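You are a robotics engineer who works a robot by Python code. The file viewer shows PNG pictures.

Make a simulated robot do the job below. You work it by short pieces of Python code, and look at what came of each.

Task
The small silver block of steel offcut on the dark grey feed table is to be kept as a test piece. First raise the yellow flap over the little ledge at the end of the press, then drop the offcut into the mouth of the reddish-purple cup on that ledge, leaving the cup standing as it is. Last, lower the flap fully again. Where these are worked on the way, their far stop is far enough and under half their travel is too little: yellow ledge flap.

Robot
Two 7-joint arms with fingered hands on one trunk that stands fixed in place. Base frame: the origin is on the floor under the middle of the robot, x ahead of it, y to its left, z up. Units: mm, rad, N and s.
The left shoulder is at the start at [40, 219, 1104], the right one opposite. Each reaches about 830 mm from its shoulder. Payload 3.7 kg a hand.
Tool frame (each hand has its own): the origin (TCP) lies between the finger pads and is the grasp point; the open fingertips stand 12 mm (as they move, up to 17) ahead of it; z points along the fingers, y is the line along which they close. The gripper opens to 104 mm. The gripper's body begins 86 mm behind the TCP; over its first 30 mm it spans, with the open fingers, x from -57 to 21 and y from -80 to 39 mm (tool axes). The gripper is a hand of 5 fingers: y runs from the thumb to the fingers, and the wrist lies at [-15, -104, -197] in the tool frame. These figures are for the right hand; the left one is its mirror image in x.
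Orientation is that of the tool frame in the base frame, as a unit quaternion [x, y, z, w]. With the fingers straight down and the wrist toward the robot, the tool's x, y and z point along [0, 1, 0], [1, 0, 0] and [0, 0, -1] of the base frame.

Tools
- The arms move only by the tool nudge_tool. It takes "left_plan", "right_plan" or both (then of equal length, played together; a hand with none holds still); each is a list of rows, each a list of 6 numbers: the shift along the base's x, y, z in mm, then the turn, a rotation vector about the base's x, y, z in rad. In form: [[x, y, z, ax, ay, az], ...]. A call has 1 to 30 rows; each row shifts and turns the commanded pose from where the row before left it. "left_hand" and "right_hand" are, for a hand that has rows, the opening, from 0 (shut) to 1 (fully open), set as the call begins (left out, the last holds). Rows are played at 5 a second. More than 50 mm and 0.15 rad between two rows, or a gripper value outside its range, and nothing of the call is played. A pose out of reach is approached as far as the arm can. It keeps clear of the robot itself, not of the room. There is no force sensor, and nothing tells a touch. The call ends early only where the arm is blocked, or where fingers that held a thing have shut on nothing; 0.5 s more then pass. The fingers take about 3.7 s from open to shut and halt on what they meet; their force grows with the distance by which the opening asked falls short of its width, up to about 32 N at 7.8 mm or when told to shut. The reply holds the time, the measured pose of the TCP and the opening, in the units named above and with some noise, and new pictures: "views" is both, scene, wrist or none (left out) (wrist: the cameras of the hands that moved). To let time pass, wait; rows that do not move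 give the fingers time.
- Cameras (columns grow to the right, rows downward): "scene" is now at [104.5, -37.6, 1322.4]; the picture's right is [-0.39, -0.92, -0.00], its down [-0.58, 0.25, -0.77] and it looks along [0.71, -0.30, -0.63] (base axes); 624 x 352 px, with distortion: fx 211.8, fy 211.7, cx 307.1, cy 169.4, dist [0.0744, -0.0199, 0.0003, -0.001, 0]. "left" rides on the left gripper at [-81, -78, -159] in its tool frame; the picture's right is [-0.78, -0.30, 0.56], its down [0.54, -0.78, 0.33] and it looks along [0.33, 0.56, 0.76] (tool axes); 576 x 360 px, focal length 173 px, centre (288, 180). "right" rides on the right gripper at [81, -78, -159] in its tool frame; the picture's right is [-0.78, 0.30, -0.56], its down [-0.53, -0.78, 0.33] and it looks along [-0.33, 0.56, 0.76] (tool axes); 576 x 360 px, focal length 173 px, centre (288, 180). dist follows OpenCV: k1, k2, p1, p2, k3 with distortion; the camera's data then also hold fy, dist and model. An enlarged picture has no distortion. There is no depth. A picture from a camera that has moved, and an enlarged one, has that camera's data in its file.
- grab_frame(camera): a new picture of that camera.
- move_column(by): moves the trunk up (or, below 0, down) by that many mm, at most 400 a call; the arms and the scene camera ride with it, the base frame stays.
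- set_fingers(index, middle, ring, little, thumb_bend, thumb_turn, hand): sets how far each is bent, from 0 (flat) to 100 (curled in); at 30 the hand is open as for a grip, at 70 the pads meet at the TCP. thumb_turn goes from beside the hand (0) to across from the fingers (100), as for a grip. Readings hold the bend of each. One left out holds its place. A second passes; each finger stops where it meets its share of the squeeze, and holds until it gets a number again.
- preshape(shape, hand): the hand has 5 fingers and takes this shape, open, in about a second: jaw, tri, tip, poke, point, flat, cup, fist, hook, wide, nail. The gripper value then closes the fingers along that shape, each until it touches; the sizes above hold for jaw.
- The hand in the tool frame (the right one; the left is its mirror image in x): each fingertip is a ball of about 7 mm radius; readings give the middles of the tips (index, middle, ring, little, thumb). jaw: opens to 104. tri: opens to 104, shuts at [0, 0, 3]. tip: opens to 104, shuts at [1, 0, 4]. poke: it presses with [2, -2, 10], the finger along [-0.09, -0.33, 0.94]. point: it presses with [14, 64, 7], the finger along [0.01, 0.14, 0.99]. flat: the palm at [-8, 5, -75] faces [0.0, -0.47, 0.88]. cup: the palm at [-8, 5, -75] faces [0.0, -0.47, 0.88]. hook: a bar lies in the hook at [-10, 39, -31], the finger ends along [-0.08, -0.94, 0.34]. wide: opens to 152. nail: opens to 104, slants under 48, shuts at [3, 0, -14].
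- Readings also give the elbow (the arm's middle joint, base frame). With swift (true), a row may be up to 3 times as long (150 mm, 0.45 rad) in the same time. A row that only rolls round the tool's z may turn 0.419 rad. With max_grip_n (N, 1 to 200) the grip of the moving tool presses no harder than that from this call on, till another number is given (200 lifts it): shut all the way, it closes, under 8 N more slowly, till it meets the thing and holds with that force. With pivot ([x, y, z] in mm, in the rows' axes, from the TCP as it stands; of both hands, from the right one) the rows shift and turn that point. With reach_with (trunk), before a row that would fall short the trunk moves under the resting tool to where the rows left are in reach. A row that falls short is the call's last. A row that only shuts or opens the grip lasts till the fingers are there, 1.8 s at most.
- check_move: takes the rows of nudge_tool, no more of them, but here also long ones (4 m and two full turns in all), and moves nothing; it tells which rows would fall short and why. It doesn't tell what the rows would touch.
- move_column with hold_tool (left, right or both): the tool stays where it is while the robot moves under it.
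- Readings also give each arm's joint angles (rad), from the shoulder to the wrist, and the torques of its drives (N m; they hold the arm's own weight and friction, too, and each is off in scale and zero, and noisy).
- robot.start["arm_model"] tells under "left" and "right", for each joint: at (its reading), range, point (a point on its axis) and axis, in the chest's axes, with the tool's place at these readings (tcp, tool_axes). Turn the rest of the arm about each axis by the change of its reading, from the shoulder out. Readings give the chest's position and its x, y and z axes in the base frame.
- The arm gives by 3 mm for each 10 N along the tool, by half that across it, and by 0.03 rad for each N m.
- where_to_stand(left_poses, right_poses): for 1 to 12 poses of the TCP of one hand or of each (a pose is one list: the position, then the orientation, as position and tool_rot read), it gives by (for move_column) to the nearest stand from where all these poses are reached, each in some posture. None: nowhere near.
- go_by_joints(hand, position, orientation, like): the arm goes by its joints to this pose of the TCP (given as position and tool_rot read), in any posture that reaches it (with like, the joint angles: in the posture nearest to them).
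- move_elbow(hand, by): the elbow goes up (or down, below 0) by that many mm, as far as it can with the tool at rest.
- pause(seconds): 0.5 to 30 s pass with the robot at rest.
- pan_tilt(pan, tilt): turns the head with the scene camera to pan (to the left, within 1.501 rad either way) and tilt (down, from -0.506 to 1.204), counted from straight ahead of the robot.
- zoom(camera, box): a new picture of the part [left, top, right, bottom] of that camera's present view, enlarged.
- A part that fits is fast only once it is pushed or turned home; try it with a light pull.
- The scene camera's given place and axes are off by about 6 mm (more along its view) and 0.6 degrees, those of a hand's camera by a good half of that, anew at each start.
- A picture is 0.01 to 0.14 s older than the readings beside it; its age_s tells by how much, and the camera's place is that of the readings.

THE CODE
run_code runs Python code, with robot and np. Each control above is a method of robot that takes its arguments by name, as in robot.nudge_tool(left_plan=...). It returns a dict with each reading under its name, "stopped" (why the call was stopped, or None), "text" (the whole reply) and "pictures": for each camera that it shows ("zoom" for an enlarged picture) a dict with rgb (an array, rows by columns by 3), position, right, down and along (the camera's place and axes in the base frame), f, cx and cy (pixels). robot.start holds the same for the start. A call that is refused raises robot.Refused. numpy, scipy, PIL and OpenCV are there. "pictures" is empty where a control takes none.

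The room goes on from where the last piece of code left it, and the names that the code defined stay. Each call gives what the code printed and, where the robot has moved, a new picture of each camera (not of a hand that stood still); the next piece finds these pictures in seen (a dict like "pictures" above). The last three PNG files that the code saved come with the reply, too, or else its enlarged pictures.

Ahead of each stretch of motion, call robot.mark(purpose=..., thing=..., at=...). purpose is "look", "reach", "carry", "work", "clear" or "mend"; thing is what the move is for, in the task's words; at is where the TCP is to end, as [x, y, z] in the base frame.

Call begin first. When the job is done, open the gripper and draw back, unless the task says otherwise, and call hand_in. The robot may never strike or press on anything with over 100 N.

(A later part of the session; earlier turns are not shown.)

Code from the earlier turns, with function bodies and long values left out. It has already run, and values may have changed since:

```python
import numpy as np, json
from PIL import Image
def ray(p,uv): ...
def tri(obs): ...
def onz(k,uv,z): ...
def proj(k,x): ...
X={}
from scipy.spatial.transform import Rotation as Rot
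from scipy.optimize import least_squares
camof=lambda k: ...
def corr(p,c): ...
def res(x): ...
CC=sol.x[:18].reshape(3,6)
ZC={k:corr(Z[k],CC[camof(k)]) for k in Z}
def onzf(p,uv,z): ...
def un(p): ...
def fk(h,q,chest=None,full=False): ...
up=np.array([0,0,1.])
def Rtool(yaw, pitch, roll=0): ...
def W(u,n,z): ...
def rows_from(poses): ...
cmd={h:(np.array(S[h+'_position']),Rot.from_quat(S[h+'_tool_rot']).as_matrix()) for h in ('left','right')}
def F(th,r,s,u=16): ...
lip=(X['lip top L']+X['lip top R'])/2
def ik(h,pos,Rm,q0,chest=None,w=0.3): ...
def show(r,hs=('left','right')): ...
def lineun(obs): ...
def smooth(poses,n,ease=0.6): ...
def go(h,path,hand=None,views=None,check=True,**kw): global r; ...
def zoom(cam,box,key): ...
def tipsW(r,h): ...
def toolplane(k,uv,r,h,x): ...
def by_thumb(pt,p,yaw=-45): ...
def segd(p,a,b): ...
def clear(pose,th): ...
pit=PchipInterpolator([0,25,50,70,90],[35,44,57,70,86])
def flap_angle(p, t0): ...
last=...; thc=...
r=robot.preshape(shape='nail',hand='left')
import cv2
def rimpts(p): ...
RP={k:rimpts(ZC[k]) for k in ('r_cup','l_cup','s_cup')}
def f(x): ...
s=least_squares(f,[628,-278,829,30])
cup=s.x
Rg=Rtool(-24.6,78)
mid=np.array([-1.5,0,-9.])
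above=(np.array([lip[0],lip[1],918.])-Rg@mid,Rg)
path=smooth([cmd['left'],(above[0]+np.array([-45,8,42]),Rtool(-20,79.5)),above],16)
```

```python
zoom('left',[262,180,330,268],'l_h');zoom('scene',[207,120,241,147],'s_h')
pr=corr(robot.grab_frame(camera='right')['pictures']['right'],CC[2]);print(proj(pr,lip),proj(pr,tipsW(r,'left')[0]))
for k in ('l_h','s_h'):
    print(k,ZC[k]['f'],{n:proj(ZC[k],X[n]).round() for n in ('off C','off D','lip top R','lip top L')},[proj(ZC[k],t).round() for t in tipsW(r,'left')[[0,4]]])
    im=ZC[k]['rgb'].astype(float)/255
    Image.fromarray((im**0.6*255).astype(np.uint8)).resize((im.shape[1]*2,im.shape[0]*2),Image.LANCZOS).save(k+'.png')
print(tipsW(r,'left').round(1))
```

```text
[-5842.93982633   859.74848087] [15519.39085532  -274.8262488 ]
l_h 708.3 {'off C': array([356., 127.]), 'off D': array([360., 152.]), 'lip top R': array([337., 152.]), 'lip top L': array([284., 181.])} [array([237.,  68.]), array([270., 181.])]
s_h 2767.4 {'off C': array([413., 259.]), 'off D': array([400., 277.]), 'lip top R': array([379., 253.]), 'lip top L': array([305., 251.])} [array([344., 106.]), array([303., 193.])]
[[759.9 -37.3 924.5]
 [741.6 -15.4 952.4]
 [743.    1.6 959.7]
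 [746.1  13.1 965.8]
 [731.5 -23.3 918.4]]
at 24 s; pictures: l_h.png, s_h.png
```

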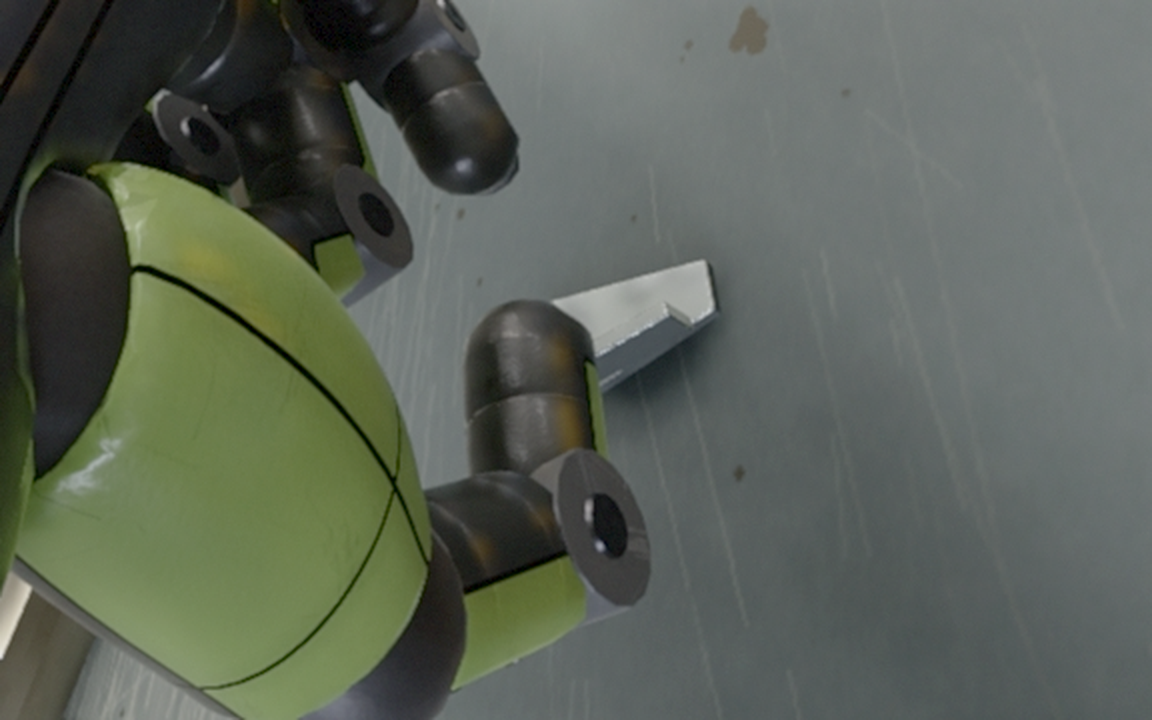

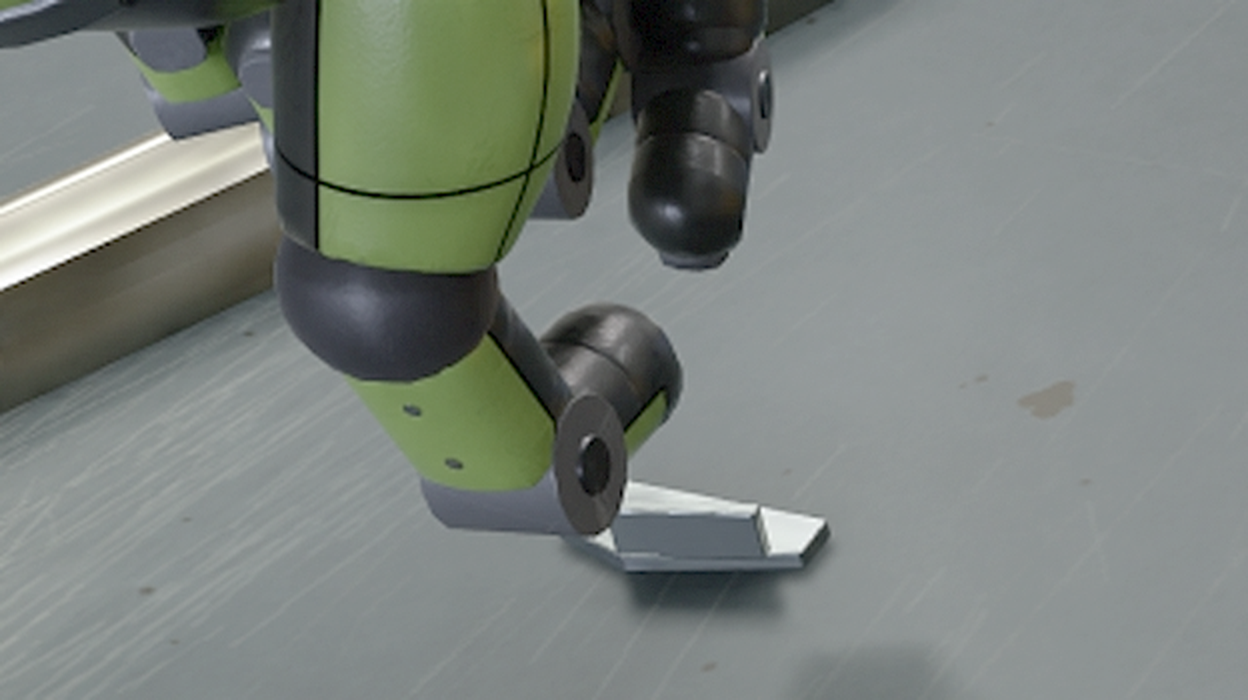

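```python
Rl=Rot.from_quat(r['left_tool_rot']).as_matrix();pl=np.array(r['left_position'])
fw=np.array([np.cos(np.radians(-24.6)),np.sin(np.radians(-24.6)),0]);lf=np.cross(up,fw)
def rel(p): d=np.array(p)-lip;return np.array([d@fw,d@lf,p[2]]).round(1)
for n,a,b in [('thumb IP',(604,526),(592,464)),('thumb tip',(530,363),(611,374)),('index tip',(465,143),(686,196)),('index nail R',(516,172),(722,264)),('index DIP',(452,14),(763,97)),('off C',(707,261),(826,519)),('off D',(716,311),(800,556)),('lip top R',(668,304),(757,509)),('rust',(749,33),(1049,400)),('spot',(739,473),(709,667)),('spot2',(846,92),(1085,481))]:
    p,e=tri([(ZC['l_h'],np.array(a)/2),(ZC['s_h'],np.array(b)/2)]);print(n,p,e,'rel',rel(p),'tool',(Rl.T@(p-pl)).round(1))
for n in ('off A(left tip)','off B','off C','off D','lip top R','lip top L','rust'): print(n,rel(X[n]))
print([rel(t) for t in tipsW(r,'left')[[0,4]]])
for p in (78,79,80,81,82):
    Rm=Rtool(-24.6,p);tcp=np.array([lip[0],lip[1],894])-Rm@np.array([-2.5,0,-14.4])
    print(p,robot.check_move(left_plan=rows_from([cmd['left'],(tcp,Rm)]))['text'].split('\n')[0])
```

```text
thumb IP [705.9 -19.4 923.3] [0.6, 0.6] rel [-39.8  -8.6 923.3] tool [ -9.2 -39.6 -24.8]
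thumb tip [729.6 -23.6 921.3] [0.6, 0.6] rel [-16.5  -2.6 921.3] tool [ -3.2 -17.3 -17.9]
index tip [754.3 -37.2 929.6] [0.4, 0.4] rel [ 11.6  -4.6 929.6] tool [ -5.2  12.  -20.2]
index nail R [752.1 -38.7 921.3] [1.0, 1.0] rel [ 10.3  -6.9 921.3] tool [ -7.5   8.9 -12.3]
index DIP [767.5 -48.7 934.2] [0.6, 0.6] rel [ 28.4  -9.6 934.2] tool [-10.2  29.3 -21.1]
off C [747.2 -43.7 886.4] [0.5, 0.5] rel [  7.9 -13.5 886.4] tool [-14.2  -0.8  21.3]
off D [741.1 -39.5 885.5] [0.5, 0.5] rel [ 6.000e-01 -1.220e+01  8.855e+02] tool [-12.9  -8.1  20.6]
lip top R [743.2 -36.  891.9] [0.4, 0.4] rel [  1.   -8.2 891.9] tool [-8.8 -6.3 14.5]
rust [772.6 -74.6 882.6] [0.7, 0.7] rel [ 43.8 -31.  882.6] tool [-31.7  33.6  32.5]
spot [723.6 -25.9 883. ] [0.5, 0.5] rel [-21.   -7.1 883. ] tool [ -7.8 -29.7  18.6]
spot2 [750.3 -75.6 882.7] [0.7, 0.7] rel [ 24.  -41.2 882.7] tool [-41.9  14.2  28.2]
off A(left tip) [  6.   19.4 886.4]
off B [ 16.7  14.6 886.2]
off C [  8.6 -13.8 886. ]
off D [  0.9 -12.7 885.6]
lip top R [ -0.   -9.2 892.9]
lip top L [  0.    9.2 893.1]
rust [ 42.7 -32.1 884.2]
[array([ 16.8,  -2.4, 924.5]), array([-14.9,  -1.5, 918.4])]
78 every row is in reach
79 every row is in reach
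80 left hand would fall short: row 1 (row 1: the arm is stretched; short by 13.0 mm and 0.017 rad; no clear posture reaches the last pose from here; it does with the tool turned by [0.175, -0.489, 0.07] rad about the base axes; with reach_with the robot looks for a place from which the rows are in reach)
81 left hand would fall short: row 1 (row 1: joint 4 at its end (1 is at the shoulder); short by 18.0 mm and 0.035 rad; no clear posture reaches the last pose from here; it does with the tool turned by [0.175, -0.489, 0.052] rad about the base axes; with reach_with the robot looks for a place from which the rows are in reach)
82 left hand would fall short: row 1 (row 1: the arm is stretched; short by 22.0 mm and 0.052 rad; no clear posture reaches the last pose from here; it does with the tool turned by [0.175, -0.489, 0.052] rad about the base axes; with reach_with the robot looks for a place from which the rows are in reach)
at 24 s; pictures: scene
```

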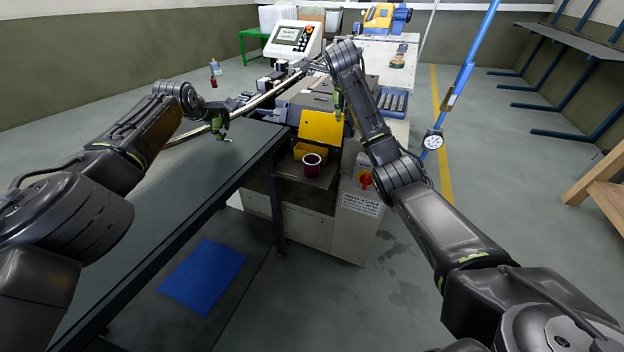

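```python
p0=cmd['left'][0];d=4.2*lf-0.5*fw
path=[cmd['left']]+[(p0+d*a+up*b,Rg) for a,b in ((.4,-8),(.8,-17),(1,-24),(1,-28),(1,-30))]
robot.mark(purpose='reach',thing='steel offcut',at=list(map(float,path[-1][0])))
go('left',path)
def look2(tag):
    zoom('left',[262,180,330,268],'l_'+tag);zoom('scene',[207,124,241,151],'s_'+tag)
    for k in ('l_'+tag,'s_'+tag):
        im=ZC[k]['rgb'].astype(float)/255
        Image.fromarray((im**0.6*255).astype(np.uint8)).resize((im.shape[1]*2,im.shape[0]*2),Image.LANCZOS).save(k+'.png')
look2('i');print([rel(t) for t in tipsW(r,'left')[[0,4]]])
```

```text
t 25.4 stopped None chest [4.3, -0.4, 1034.2]
left [751.9, -23.5, 878.3] un [-305.7  192.3  878.3] err [ 2.6  0.  -0.9] [ 0.001 -0.002  0.004] w 17.1
  q [1.534, -0.122, -1.196, 0.358, 1.171, -0.806, 0.037] tau [20.41, 0.03, 2.18, 0.84, -0.14, 0.72, -0.08] elbow [354.2, 163.8, 1030.3]
  tips [[-3.0, 15.9, -14.1], [9.4, -3.5, -46.7], [25.4, -7.6, -55.1], [37.2, -8.2, -61.4], [-2.1, -16.3, -14.8]] [73.0, 93.0, 95.0, 96.0, 50.0, 100.0]
[array([ 16.4,   3.8, 895.4]), array([-15.3,   4.6, 889.4])]
at 25 s; pictures: scene, left, l_i.png, s_i.png
```

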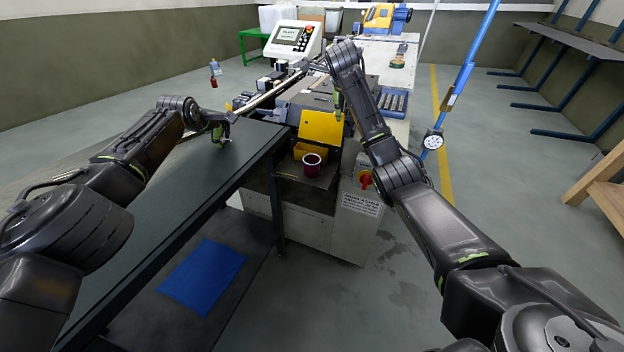

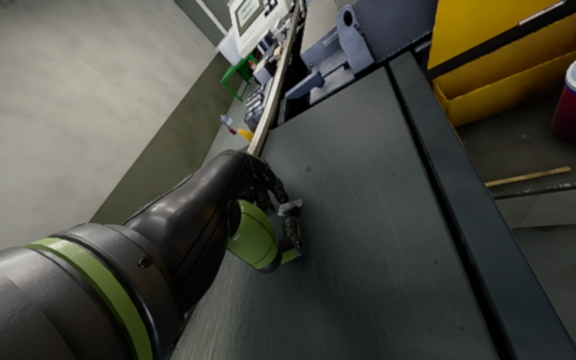

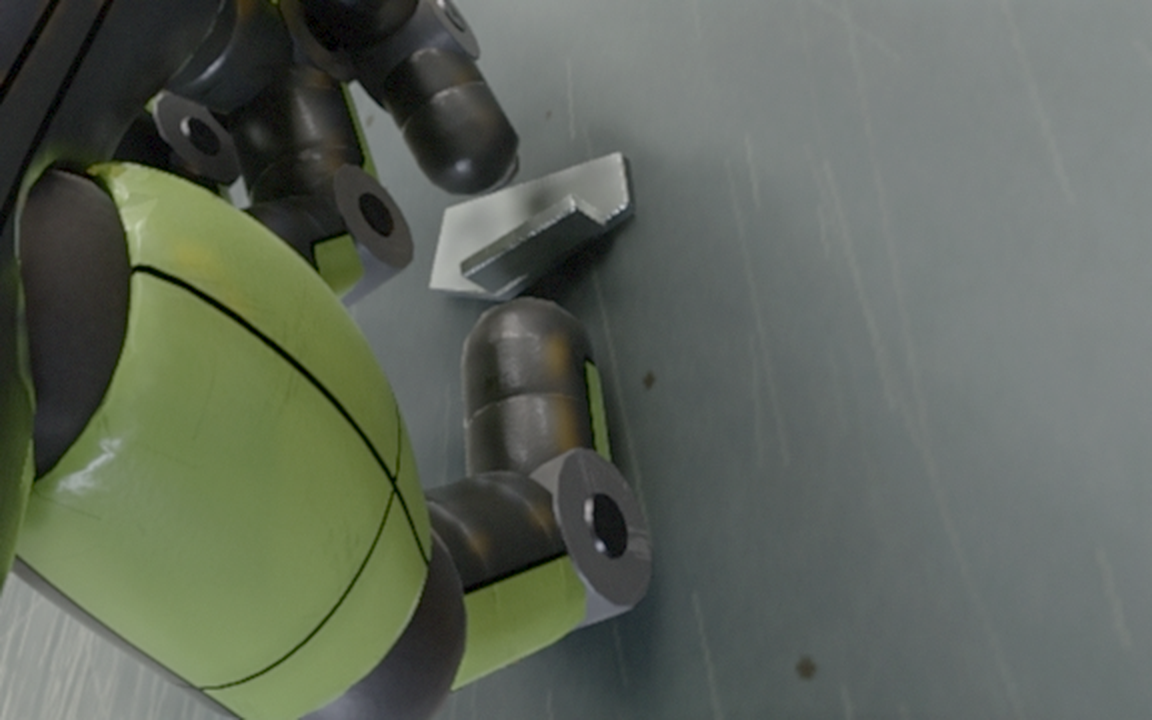

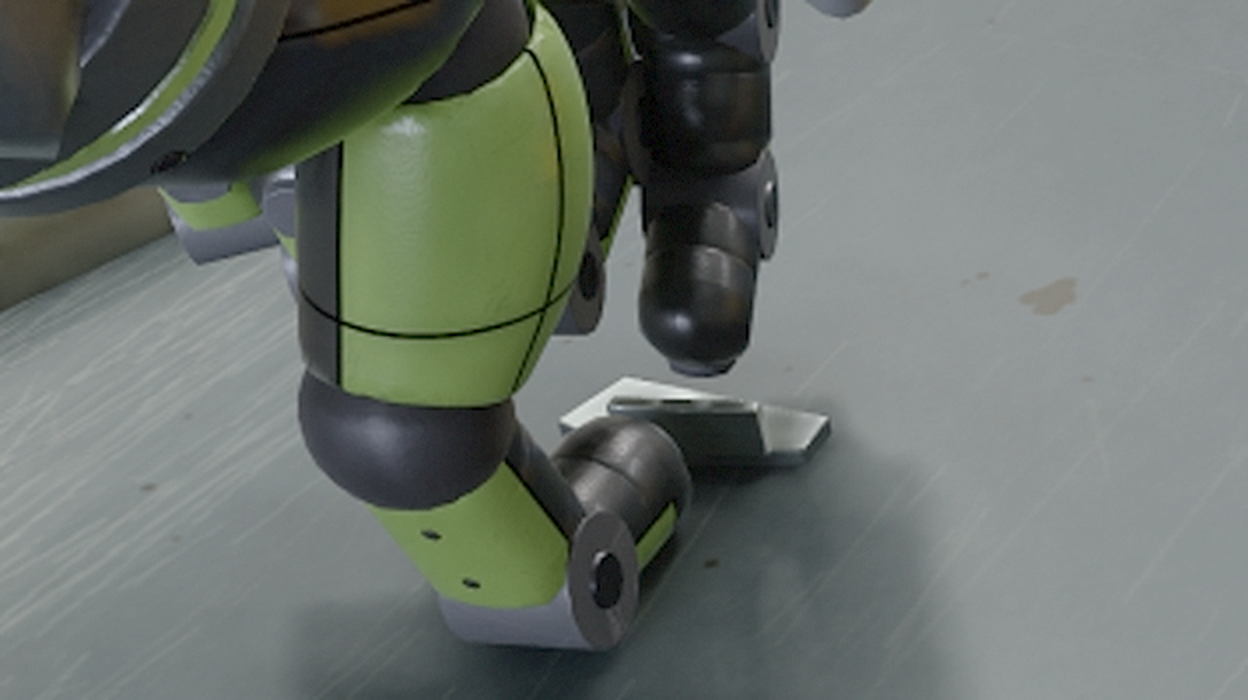

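```python
Rl=Rot.from_quat(r['left_tool_rot']).as_matrix();pl=np.array(r['left_position'])
for n,a,b in [('thumb IP',(604,526),(606,579)),('thumb tip',(527,361),(621,485)),('index tip',(465,143),(696,306)),('index nail R',(516,172),(732,371)),('off C',(622,153),(827,415)),('off D',(632,208),(803,451)),('off B',(446,208),(627,377)),('off A',(429,287),(560,421)),('lip top R',(571,201),(757,407)),('lip top L',(463,269),(610,403)),('spot',(649,380),(711,564))]:
    p,e=tri([(ZC['l_i'],np.array(a)/2),(ZC['s_i'],np.array(b)/2)]);print(n,p,e,'rel',rel(p),'tool',(Rl.T@(p-pl)).round(1))
a=cv2.cvtColor(ZC['l_h']['rgb'],cv2.COLOR_RGB2GRAY).astype(np.float32);b=cv2.cvtColor(ZC['l_i']['rgb'],cv2.COLOR_RGB2GRAY).astype(np.float32)
for nm,(x0,y0,x1,y1) in {'tip':(225,160,275,225),'IP':(275,225,330,305),'index':(195,25,265,95)}.items():
    m=cv2.matchTemplate(b[y0-6:y1+6,x0-6:x1+6],a[y0:y1,x0:x1],cv2.TM_CCOEFF_NORMED);print(nm,np.array(cv2.minMaxLoc(m)[3])-6)
```

```text
thumb IP [707.  -14.6 894. ] [0.5, 0.5] rel [-40.8  -3.8 894. ] tool [-10.4 -40.3 -24.7]
thumb tip [731.  -18.5 892. ] [0.4, 0.4] rel [-17.3   2.7 892. ] tool [ -4.  -17.8 -17.8]
index tip [752.4 -32.3 902.1] [0.2, 0.2] rel [  7.9  -1.  902.1] tool [ -7.8   9.  -22.4]
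index nail R [750.7 -33.8 893.6] [1.0, 1.0] rel [  6.9  -3.  893.6] tool [ -9.8   6.3 -14.3]
off C [743.7 -43.8 888.7] [0.5, 0.5] rel [  4.7 -15.  888.7] tool [-21.9   3.1 -10. ]
off D [736.8 -39.8 888.4] [0.6, 0.6] rel [ -3.2 -14.3 888.4] tool [-21.1  -4.7 -11.4]
off B [762.6 -22.  888.5] [0.3, 0.3] rel [ 12.9  12.6 888.5] tool [ 5.8 11.1 -8. ]
off A [756.2 -13.1 887.8] [0.2, 0.2] rel [  3.3  18.1 887.8] tool [11.3  1.6 -9.3]
lip top R [740.  -35.8 893.8] [0.6, 0.6] rel [ -1.9  -9.3 893.8] tool [-16.1  -2.4 -16.4]
lip top L [747.1 -19.7 894. ] [0.1, 0.1] rel [ -2.2   8.3 894. ] tool [  1.5  -2.5 -16.6]
spot [722.  -26.2 884.1] [0.5, 0.5] rel [-22.3  -8.1 884.1] tool [-14.8 -24.3 -11.2]
tip [0 0]
IP [0 0]
index [0 0]
at 25 s; pictures: none, as the robot has not moved
```

```python
t0=np.array(r['left_fingertips'])
for i in range(3):
    go('left',[cmd['left'],(cmd['left'][0]-up*2.2-(lf*0.8 if i==0 else 0),Rg)])
    dt=np.array(r['left_fingertips'])-t0;print(dt[[0,4]],[rel(t) for t in tipsW(r,'left')[[0,4]]])
    if np.abs(dt[[0,4]]).max()>0.3 or r['left_joint torques'][5]<0.3: break
look2('j')
```

```text
t 26.0 stopped None chest [4.2, -0.3, 1034.3]
left [749.2, -24.3, 877.6] un [-303.2  193.7  877.6] err [ 0.3 -0.   0.6] [ 0.002 -0.003 -0.   ] w 17.1
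  q [1.529, -0.106, -1.206, 0.394, 1.159, -0.812, 0.065] tau [19.36, -0.52, 2.17, 0.59, -0.02, 0.54, -0.14] elbow [358.2, 168.0, 1029.5]
  tips [[-3.0, 15.9, -14.1], [9.4, -3.5, -46.7], [25.4, -7.6, -55.1], [37.2, -8.2, -61.4], [-2.1, -16.3, -14.8]] [73.0, 93.0, 95.0, 96.0, 50.0, 100.0]
[[0. 0. 0.]
 [0. 0. 0.]] [array([ 14.2,   1.9, 894.7]), array([-17.4,   2.8, 888.6])]
t 26.6 stopped None chest [2.3, -1.2, 1033.8]
left [749.5, -23.9, 877.3] un [-303.7  193.8  877.3] err [0.6 0.4 2.5] [ 0.002 -0.003 -0.   ] w 16.5
  q [1.531, -0.115, -1.199, 0.374, 1.164, -0.808, 0.049] tau [17.55, -0.6, 1.51, -0.44, -0.15, 0.38, -0.15] elbow [351.3, 165.4, 1027.7]
  tips [[-3.0, 15.9, -14.1], [9.4, -3.5, -46.7], [25.4, -7.6, -55.1], [37.2, -8.2, -61.4], [-3.5, -16.3, -14.7]] [73.0, 93.0, 95.0, 96.0, 50.0, 100.0]
[[ 0.   0.   0. ]
 [-1.4  0.   0.1]] [array([ 14.3,   2.4, 894.4]), array([-17.3,   1.9, 888.2])]
at 27 s; pictures: scene, l_j.png, s_j.png
```

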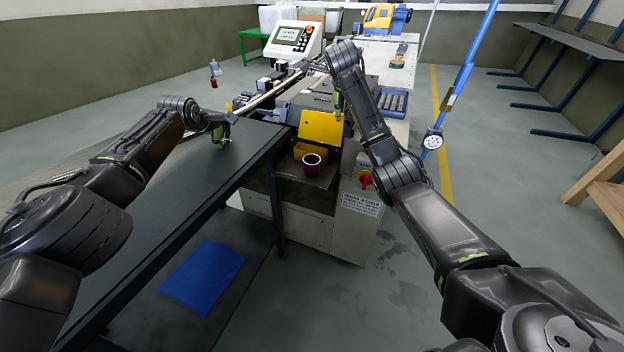

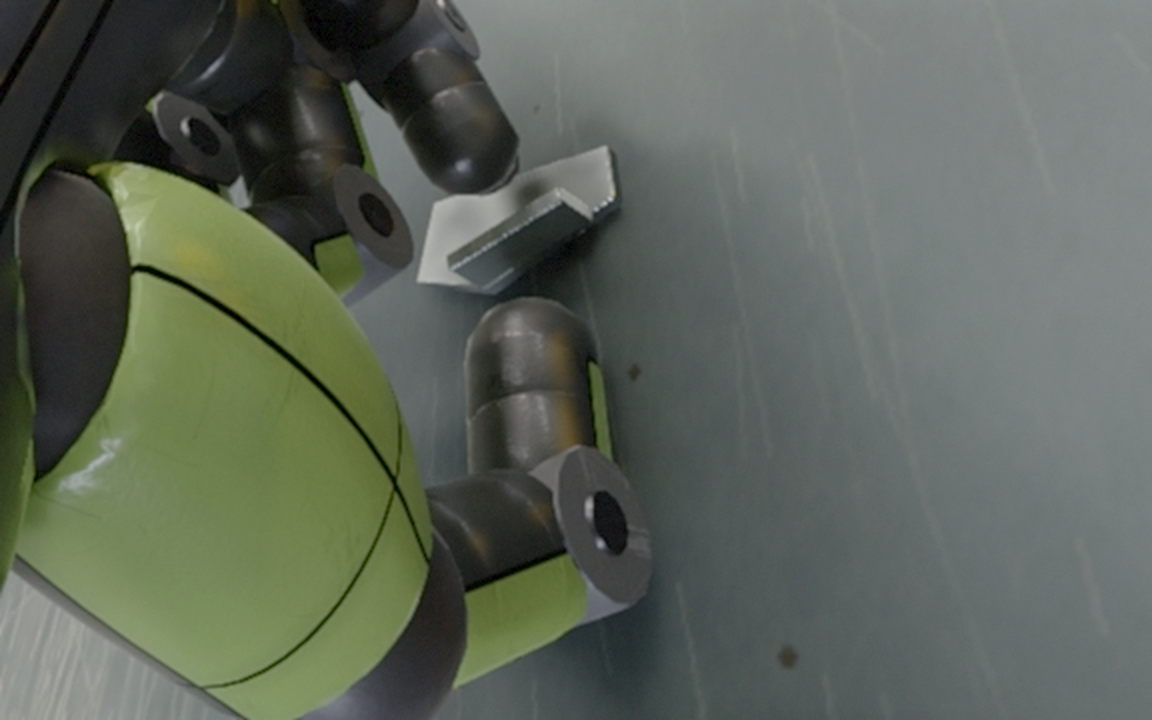

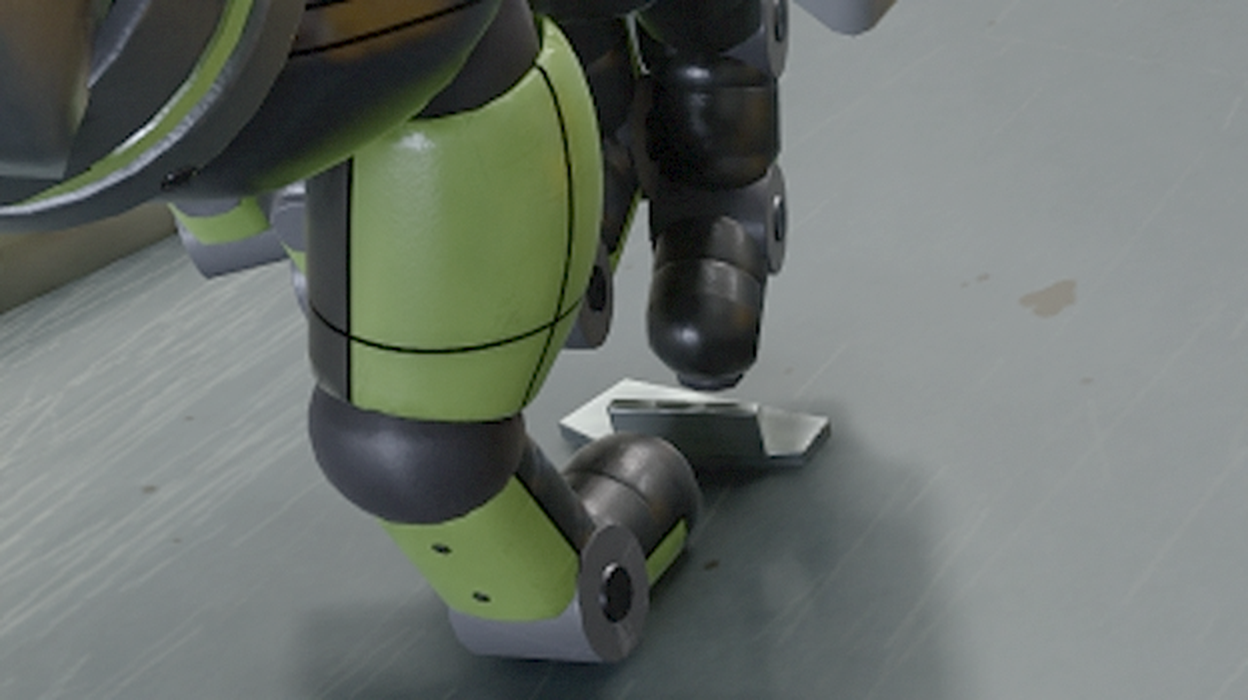

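```python
go('left',[cmd['left']]*2,hand=0.0,max_grip_n=5,check=False)
look2('k')
```

```text
t 28.0 stopped None chest [3.8, -1.3, 1034.0]
left [750.7, -23.3, 873.9] un [-304.9  193.3  873.9] err [ 1.8  1.  -0.9] [ 0.002 -0.003 -0.   ] w 0.7
  q [1.527, -0.113, -1.201, 0.377, 1.162, -0.805, 0.051] tau [18.87, 0.03, 1.49, 0.42, -0.15, 0.52, -0.05] elbow [354.5, 166.5, 1024.5]
  tips [[-3.5, 4.1, -15.0], [9.0, -3.7, -50.6], [25.3, -6.9, -59.1], [35.9, -7.8, -64.9], [-1.7, -10.4, -16.3]] [76.0, 95.0, 97.0, 98.0, 50.0, 100.0]
at 28 s; pictures: scene, left, l_k.png, s_k.png
```

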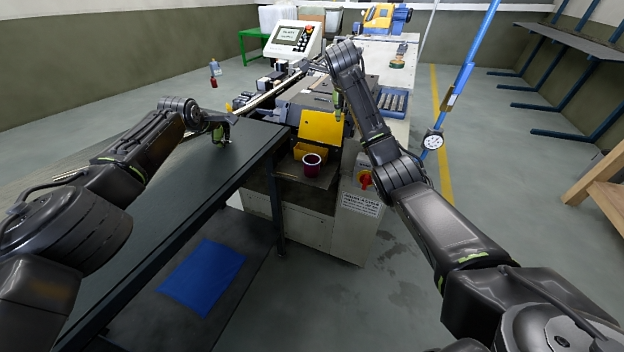

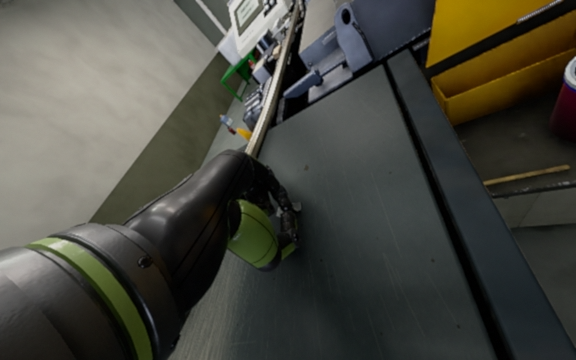

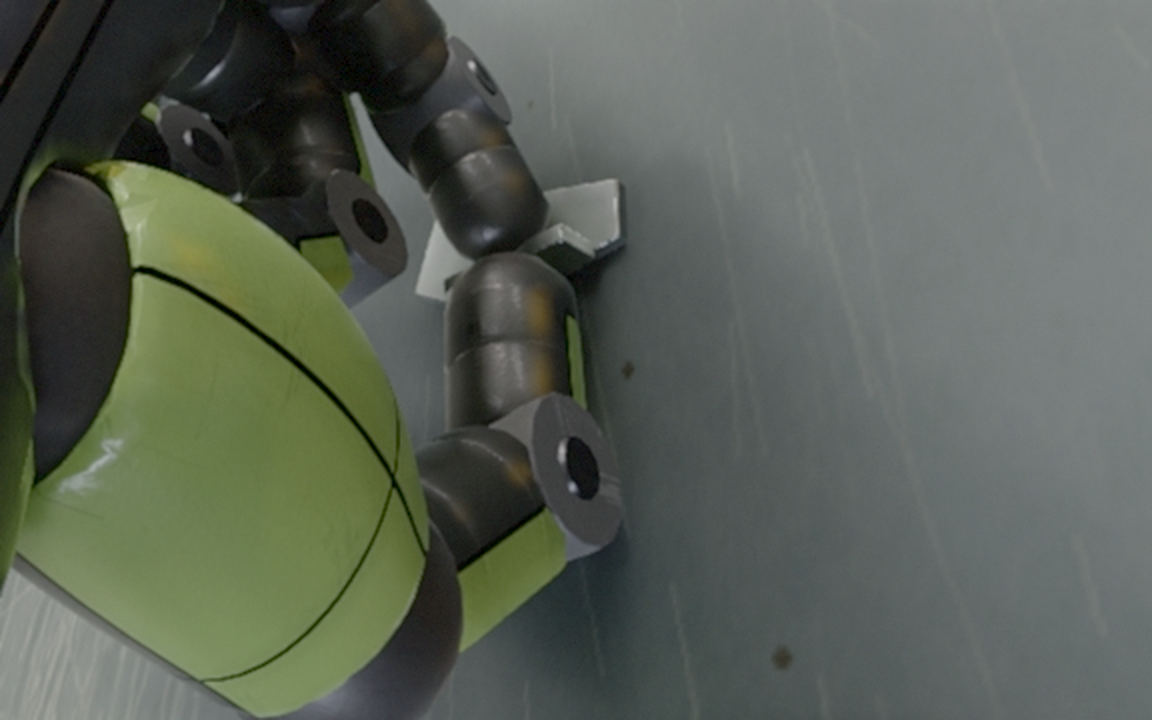

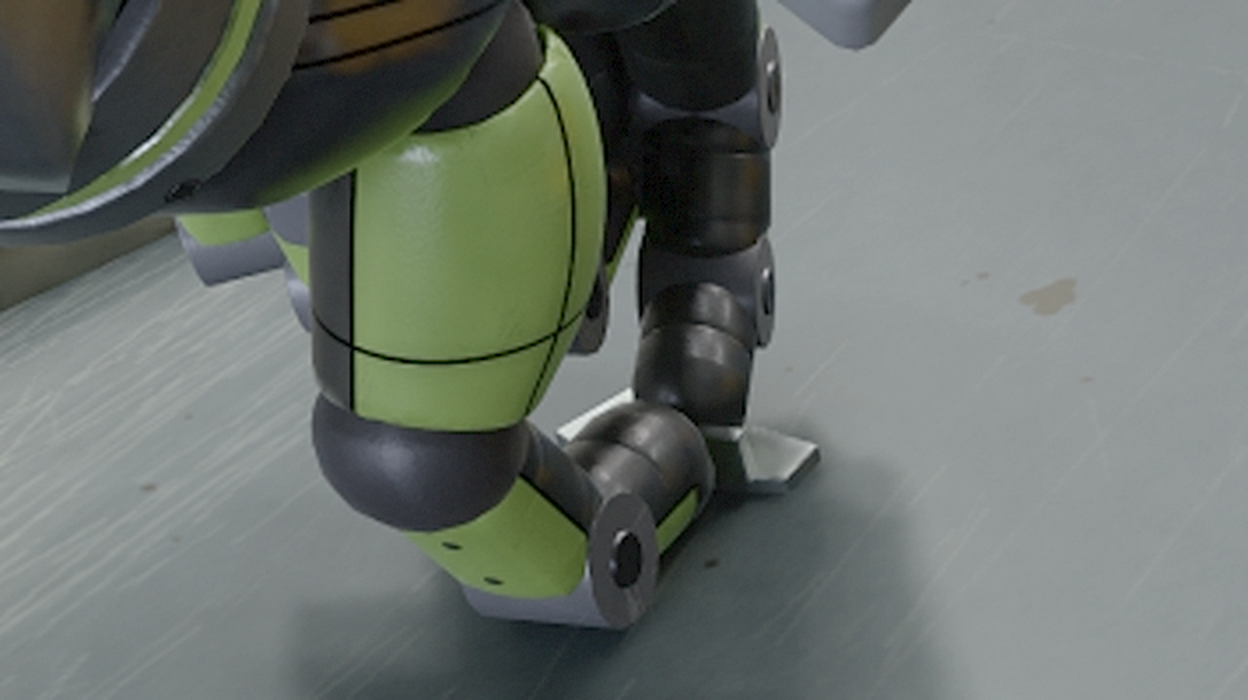

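```python
robot.mark(purpose='carry',thing='steel offcut',at=[632.,-280.,835.])
p0=cmd['left'][0]
go('left',[cmd['left']]+[(p0+up*b,Rg) for b in (4,11,19,27,35)])
zoom('left',[262,180,330,268],'l_m');zoom('scene',[207,118,241,145],'s_m')
def save2(*ks):
    for k in ks:
        im=ZC[k]['rgb'].astype(float)/255
        Image.fromarray((im**0.6*255).astype(np.uint8)).resize((im.shape[1]*2,im.shape[0]*2),Image.LANCZOS).save(k+'.png')
save2('l_m','s_m')
```

```text
t 29.7 stopped None chest [4.0, -1.4, 1034.0]
left [750.6, -24.0, 910.3] un [-304.4  192.9  910.3] err [1.7 0.3 0.5] [ 0.002 -0.003 -0.   ] w 0.1
  q [1.588, -0.129, -1.169, 0.346, 1.173, -0.859, 0.028] tau [19.34, 0.68, 1.68, 1.06, -0.12, 0.73, 0.0] elbow [352.4, 162.5, 1046.4]
  tips [[-4.1, 5.1, -13.9], [8.9, -2.9, -56.6], [25.4, -6.2, -62.8], [37.3, -6.5, -69.3], [-2.2, -8.7, -15.4]] [76.0, 100.0, 100.0, 100.0, 50.0, 100.0]
at 30 s; pictures: scene, left, l_m.png, s_m.png
```

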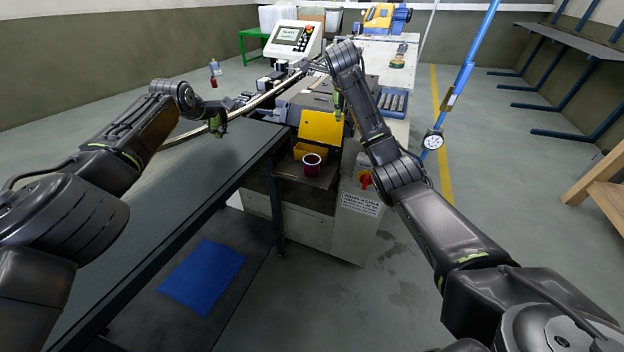

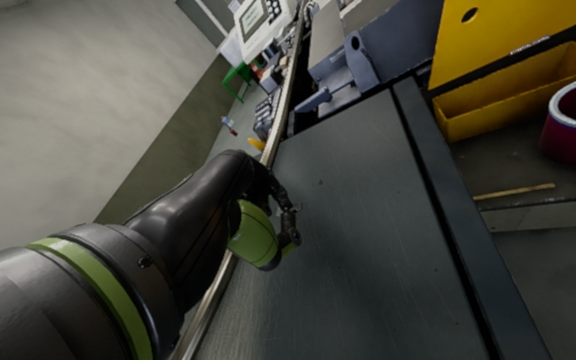

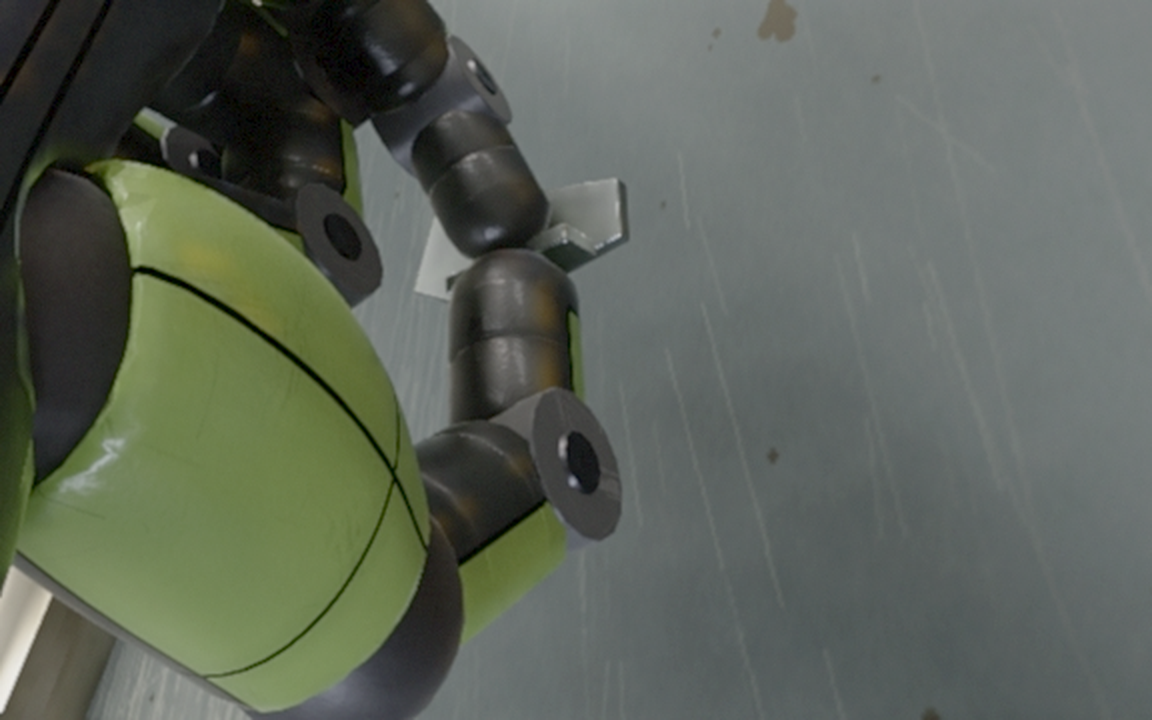

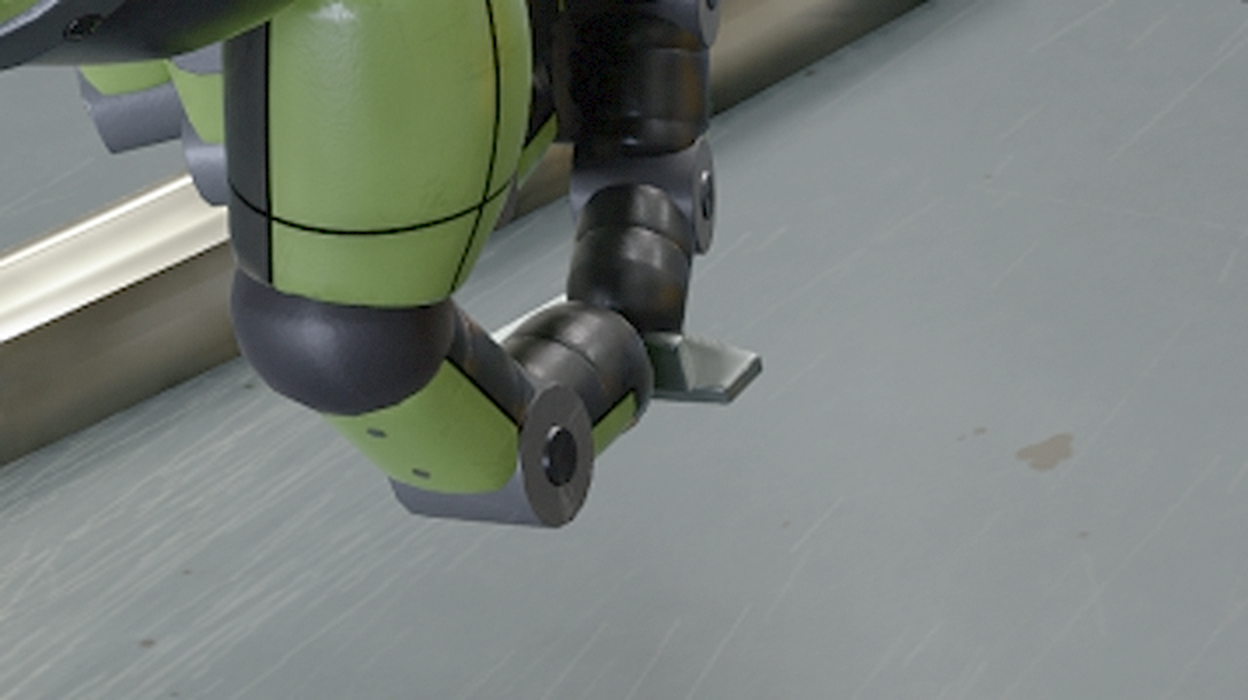

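```python
OC=np.array([-3,3,-6.])
cupc=np.array([628.,-277.,828.])
def at_cup(yaw,p,z):
    Rm=Rtool(yaw,p);return (np.array([cupc[0]-1.5,cupc[1],z])-Rm@OC,Rm)
def segseg(a,b,c,d):
    A=a+np.linspace(0,1,25)[:,None]*(b-a);B=c+np.linspace(0,1,25)[:,None]*(d-c)
    return np.sqrt(((A[:,None]-B[None])**2).sum(2)).min()
def caps(h,pose,elbow):
    s=1 if h=='right' else -1;g=lambda x,y,z:pose[0]+pose[1]@np.array([s*x,y,z])
    return {'fore':(np.array(elbow),g(-15,-104,-197),52),'wrist':(g(-15,-104,-197),g(-15,-50,-125),48),'palm':(g(-17,-45,-118),g(-17,10,-70),42),'cam':(g(81,-78,-159),g(88,-90,-175),32),'camarm':(g(-15,-70,-150),g(81,-85,-170),22),'thumb':(g(3,-50,-85),g(0,-45,-40),20),'tips':(g(0,-30,-12),g(0,25,-12),14)}
cr=caps('right',cmd['right'],r['right_elbow'])
for p in (72,70,68,66,64,62):
    end=at_cup(-40,p,850)
    path=smooth([cmd['left'],(W(-170,165,915),Rtool(-32,72)),(W(-70,116,893),Rtool(-38,p+1)),at_cup(-40,p,868),end],20)
    print(p,robot.check_move(left_plan=rows_from(path))['text'].split('\n')[0][:160])
p=66;end=at_cup(-40,p,850)
path=smooth([cmd['left'],(W(-170,165,915),Rtool(-32,72)),(W(-70,116,893),Rtool(-38,p+1)),at_cup(-40,p,868),end],20)
q=np.array(r['left_joint angles'])
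for ps in path[::2]:
    q,e,m=ik('left',ps[0],ps[1],q,r['chest position']);el=fk('left',q,r['chest position'],True)[2][3]
    cl=caps('left',ps,el)
    d=min((round(segseg(a[0],a[1],b[0],b[1])-a[2]-b[2]),i,j) for i,a in cl.items() for j,b in cr.items())
    box=np.array([un(ps[0]+ps[1]@np.array([x,y,z])) for x in (-24,58) for y in (-68,50) for z in (-129,0)])
    dt=min(np.hypot(max(0,b[0]+155),max(0,b[2]-884)) for b in box)
    print(un(ps[0]),d,'table',round(dt),'flap n',box[:,1].min(),round(e,1))
```

```text
72 left hand would fall short: row 16, 17 (row 16: joint 2 at its end (1 is at the shoulder); short by 4.0 mm and 0.0 rad; no clear posture reaches the last pose f
70 left hand would fall short: row 17 (row 17: joint 2 at its end (1 is at the shoulder); short by 5.0 mm and 0.0 rad; no clear posture reaches the last pose from 
68 every row is in reach
66 every row is in reach
64 every row is in reach
62 every row is in reach
[-303.   193.9  909.8] (147, 'cam', 'cam') table 12 flap n 139.7 0.0
[-285.5  192.1  911.5] (140, 'cam', 'cam') table 12 flap n 138.1 0.0
[-259.4  188.4  913.3] (131, 'cam', 'cam') table 13 flap n 134.8 0.0
[-226.4  182.   914.6] (121, 'cam', 'cam') table 12 flap n 129.0 0.0
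[-189.5  171.8  915. ] (113, 'cam', 'fore') table 11 flap n 119.6 0.0
[-151.3  157.2  914.1] (85, 'cam', 'fore') table 8 flap n 106.0 0.0
[-112.9  138.1  907.6] (55, 'cam', 'fore') table 0 flap n 88.0 0.0
[-79.9 120.9 897.2] (32, 'cam', 'fore') table 26 flap n 71.9 0.0
[-53.1 108.1 881.8] (17, 'cam', 'fore') table 43 flap n 60.1 0.0
[-40.7 102.3 860.5] (17, 'cam', 'fore') table 53 flap n 54.7 0.0
[-40.7 102.3 843.3] (26, 'cam', 'fore') table 52 flap n 54.7 0.0
at 30 s; pictures: scene
```

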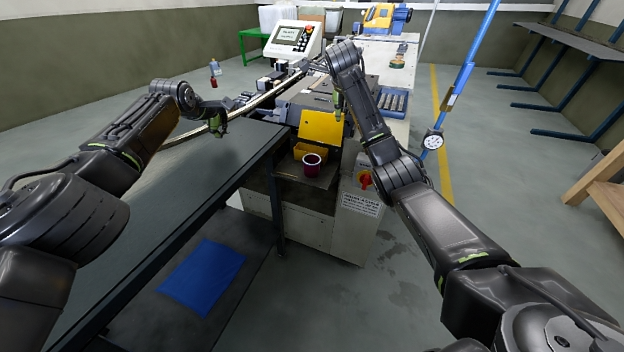

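```python
best=None
for yaw,p in ((-45,64),(-48,64),(-50,62),(-52,62)):
    end=at_cup(yaw,p,853)
    path=smooth([cmd['left'],(W(-170,165,925),Rtool(-35,71)),(W(-68,118,903),Rtool(yaw+3,p)),at_cup(yaw,p,874),end],22)
    tx=robot.check_move(left_plan=rows_from(path))['text'].split('\n')[0][:160]
    q=np.array(r['left_joint angles']);ds=[];dts=[]
    for ps in path[4:]:
        q,e,m=ik('left',ps[0],ps[1],q,r['chest position']);el=fk('left',q,r['chest position'],True)[2][3]
        cl=caps('left',ps,el)
        ds.append(min((round(segseg(a[0],a[1],b[0],b[1])-a[2]-b[2]),i,j) for i,a in cl.items() for j,b in cr.items()))
        cl['curled']=(ps[0]+ps[1]@[10,15,-35],ps[0]+ps[1]@[48,15,-45],14)
        dts.append(min((round(np.hypot(max(0,un(b)[0]+153),max(0,b[2]-884))-a[2]),i) for i,a in cl.items() for b in a[:2]))
    print(yaw,p,tx,min(ds),min(dts))
    if 'every' in tx and min(ds)[0]>=35 and min(dts)[0]>=18 and best is None: best=(yaw,p,path)
if best:
    print('chosen',best[:2]);path=best[2]
    robot.mark(purpose='carry',thing='steel offcut',at=list(map(float,path[-1][0])))
    go('left',path)
    zoom('left',[240,160,380,290],'l_n');zoom('right',[90,245,222,360],'r_n');zoom('scene',[285,135,345,180],'s_n')
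```

```text
-45 64 every row is in reach (29, 'cam', 'fore') (25, 'tips')
-48 64 every row is in reach (38, 'cam', 'fore') (25, 'tips')
-50 62 every row is in reach (48, 'cam', 'fore') (25, 'tips')
-52 62 every row is in reach (53, 'cam', 'fore') (25, 'tips')
chosen (-48, 64)
t 35.1 stopped None chest [3.8, -2.0, 1031.5]
left [625.4, -274.4, 847.3] un [-38.8 104.4 847.3] err [-3.3  0.5  1. ] [ 0.    -0.002  0.004] w 0.1
  q [1.447, -0.307, -1.532, 0.675, 1.121, -0.445, 0.353] tau [17.16, -1.34, 3.9, -1.0, -0.27, 0.67, -0.06] elbow [335.7, 101.9, 997.7]
  tips [[-4.1, 5.1, -13.9], [8.9, -2.9, -56.6], [25.4, -6.2, -62.8], [37.3, -6.5, -69.3], [-2.2, -8.7, -15.4]] [76.0, 100.0, 100.0, 100.0, 50.0, 100.0]
at 35 s; pictures: scene, left, 152_zoom.png, 153_zoom.png, 154_zoom.png
```

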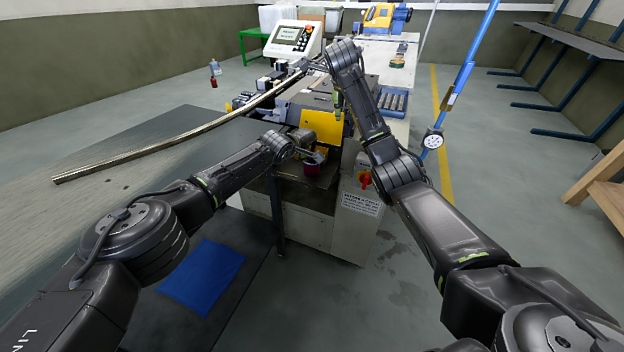

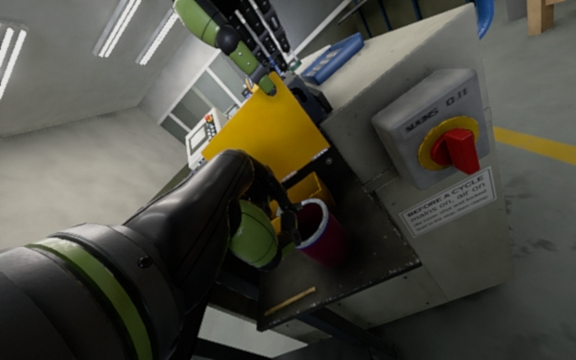

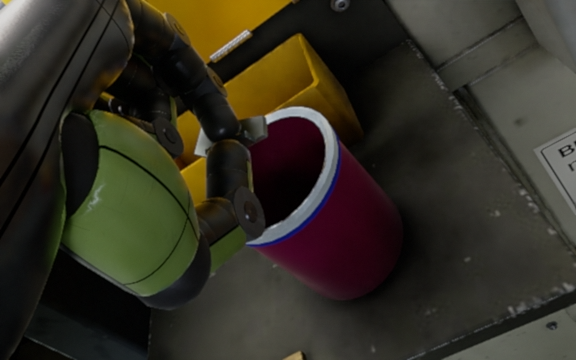

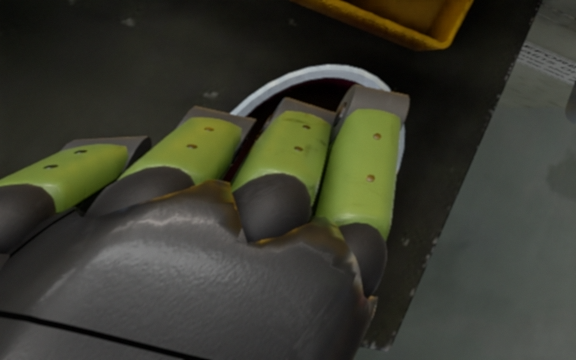

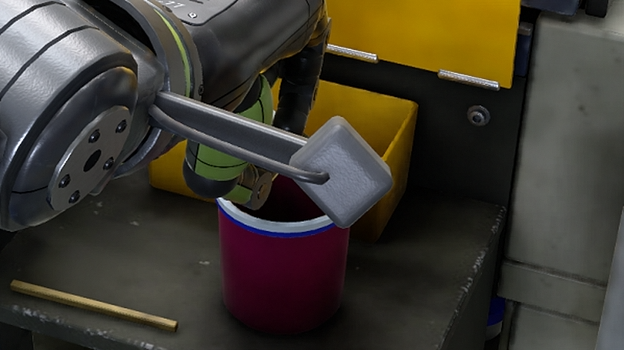

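```python
pts=[(275,117),(292,111),(310,114),(325,126),(332,145),(330,170),(320,195),(302,217),(280,232),(258,241)]
def f(x): return [np.linalg.norm(onzf(ZC['l_n'],uv,x[2])[:2]-x[:2])-29.9 for uv in pts]
s=least_squares(f,[628,-278,829]);print('rim from left cam',s.x.round(1),un(s.x),np.round(s.fun,1))
Rl=Rot.from_quat(r['left_tool_rot']).as_matrix();pl=np.array(r['left_position'])
print('offcut',(pl+Rl@OC).round(1),un(pl+Rl@OC))
for n,uv in (('C',(266,116)),('A',(194,154)),('B',(201,127)),('D',(268,136))):
    o,d=ray(ZC['l_n'],uv);o=Rl.T@(o-pl);d=Rl.T@d;nn=Rg.T@up;t=((OC-o)@nn)/(d@nn);print(n,(o+t*d).round(1),un(pl+Rl@(o+t*d)))
print('IP',un(tri([(ZC['l_n'],(251,212)),(ZC['s_n'],(262,190))])[0]))
```

```text
rim from left cam [ 624.4 -274.3  830.5] [-38.2 105.2 830.5] [-0.2  0.6 -0.1 -0.4 -0.3  0.   0.5  0.3 -0.4 -0.1]
offcut [ 623.2 -276.5  854. ] [-35.8 104.5 854. ]
C [-16.9   3.5  -5.9] [-21.9 104.6 854.1]
A [18.9  6.3 -5.3] [-57.5 100.2 854.9]
B [13.3 16.5 -3.1] [-51.4  90.3 857.4]
D [-15.3  -4.7  -7.6] [-23.8 112.7 852.1]
IP [-33.5 143.8 855. ]
at 35 s; pictures: none, as the robot has not moved
```

```python
robot.mark(purpose='clear',thing='steel offcut',at=list(map(float,cmd['left'][0])))
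go('left',[cmd['left']]*2,hand=0.18,check=False)
zoom('left',[240,160,380,290],'l_o');zoom('scene',[285,135,345,180],'s_o')
```

```text
t 36.4 stopped None chest [3.7, -2.0, 1031.5]
left [625.2, -274.6, 847.1] un [-38.5 104.4 847.1] err [-3.5  0.3  0.8] [-0.001 -0.003  0.001] w 19.4
  q [1.447, -0.307, -1.532, 0.674, 1.122, -0.445, 0.351] tau [17.32, -1.32, 3.85, -0.9, -0.21, 0.79, -0.03] elbow [335.7, 101.9, 997.7]
  tips [[-3.2, 16.3, -14.2], [9.0, -3.6, -47.3], [25.1, -6.9, -59.0], [35.7, -8.7, -64.1], [-1.8, -17.8, -15.5]] [72.0, 94.0, 97.0, 98.0, 50.0, 100.0]
at 36 s; pictures: scene, left, 157_zoom.png, 158_zoom.png
```

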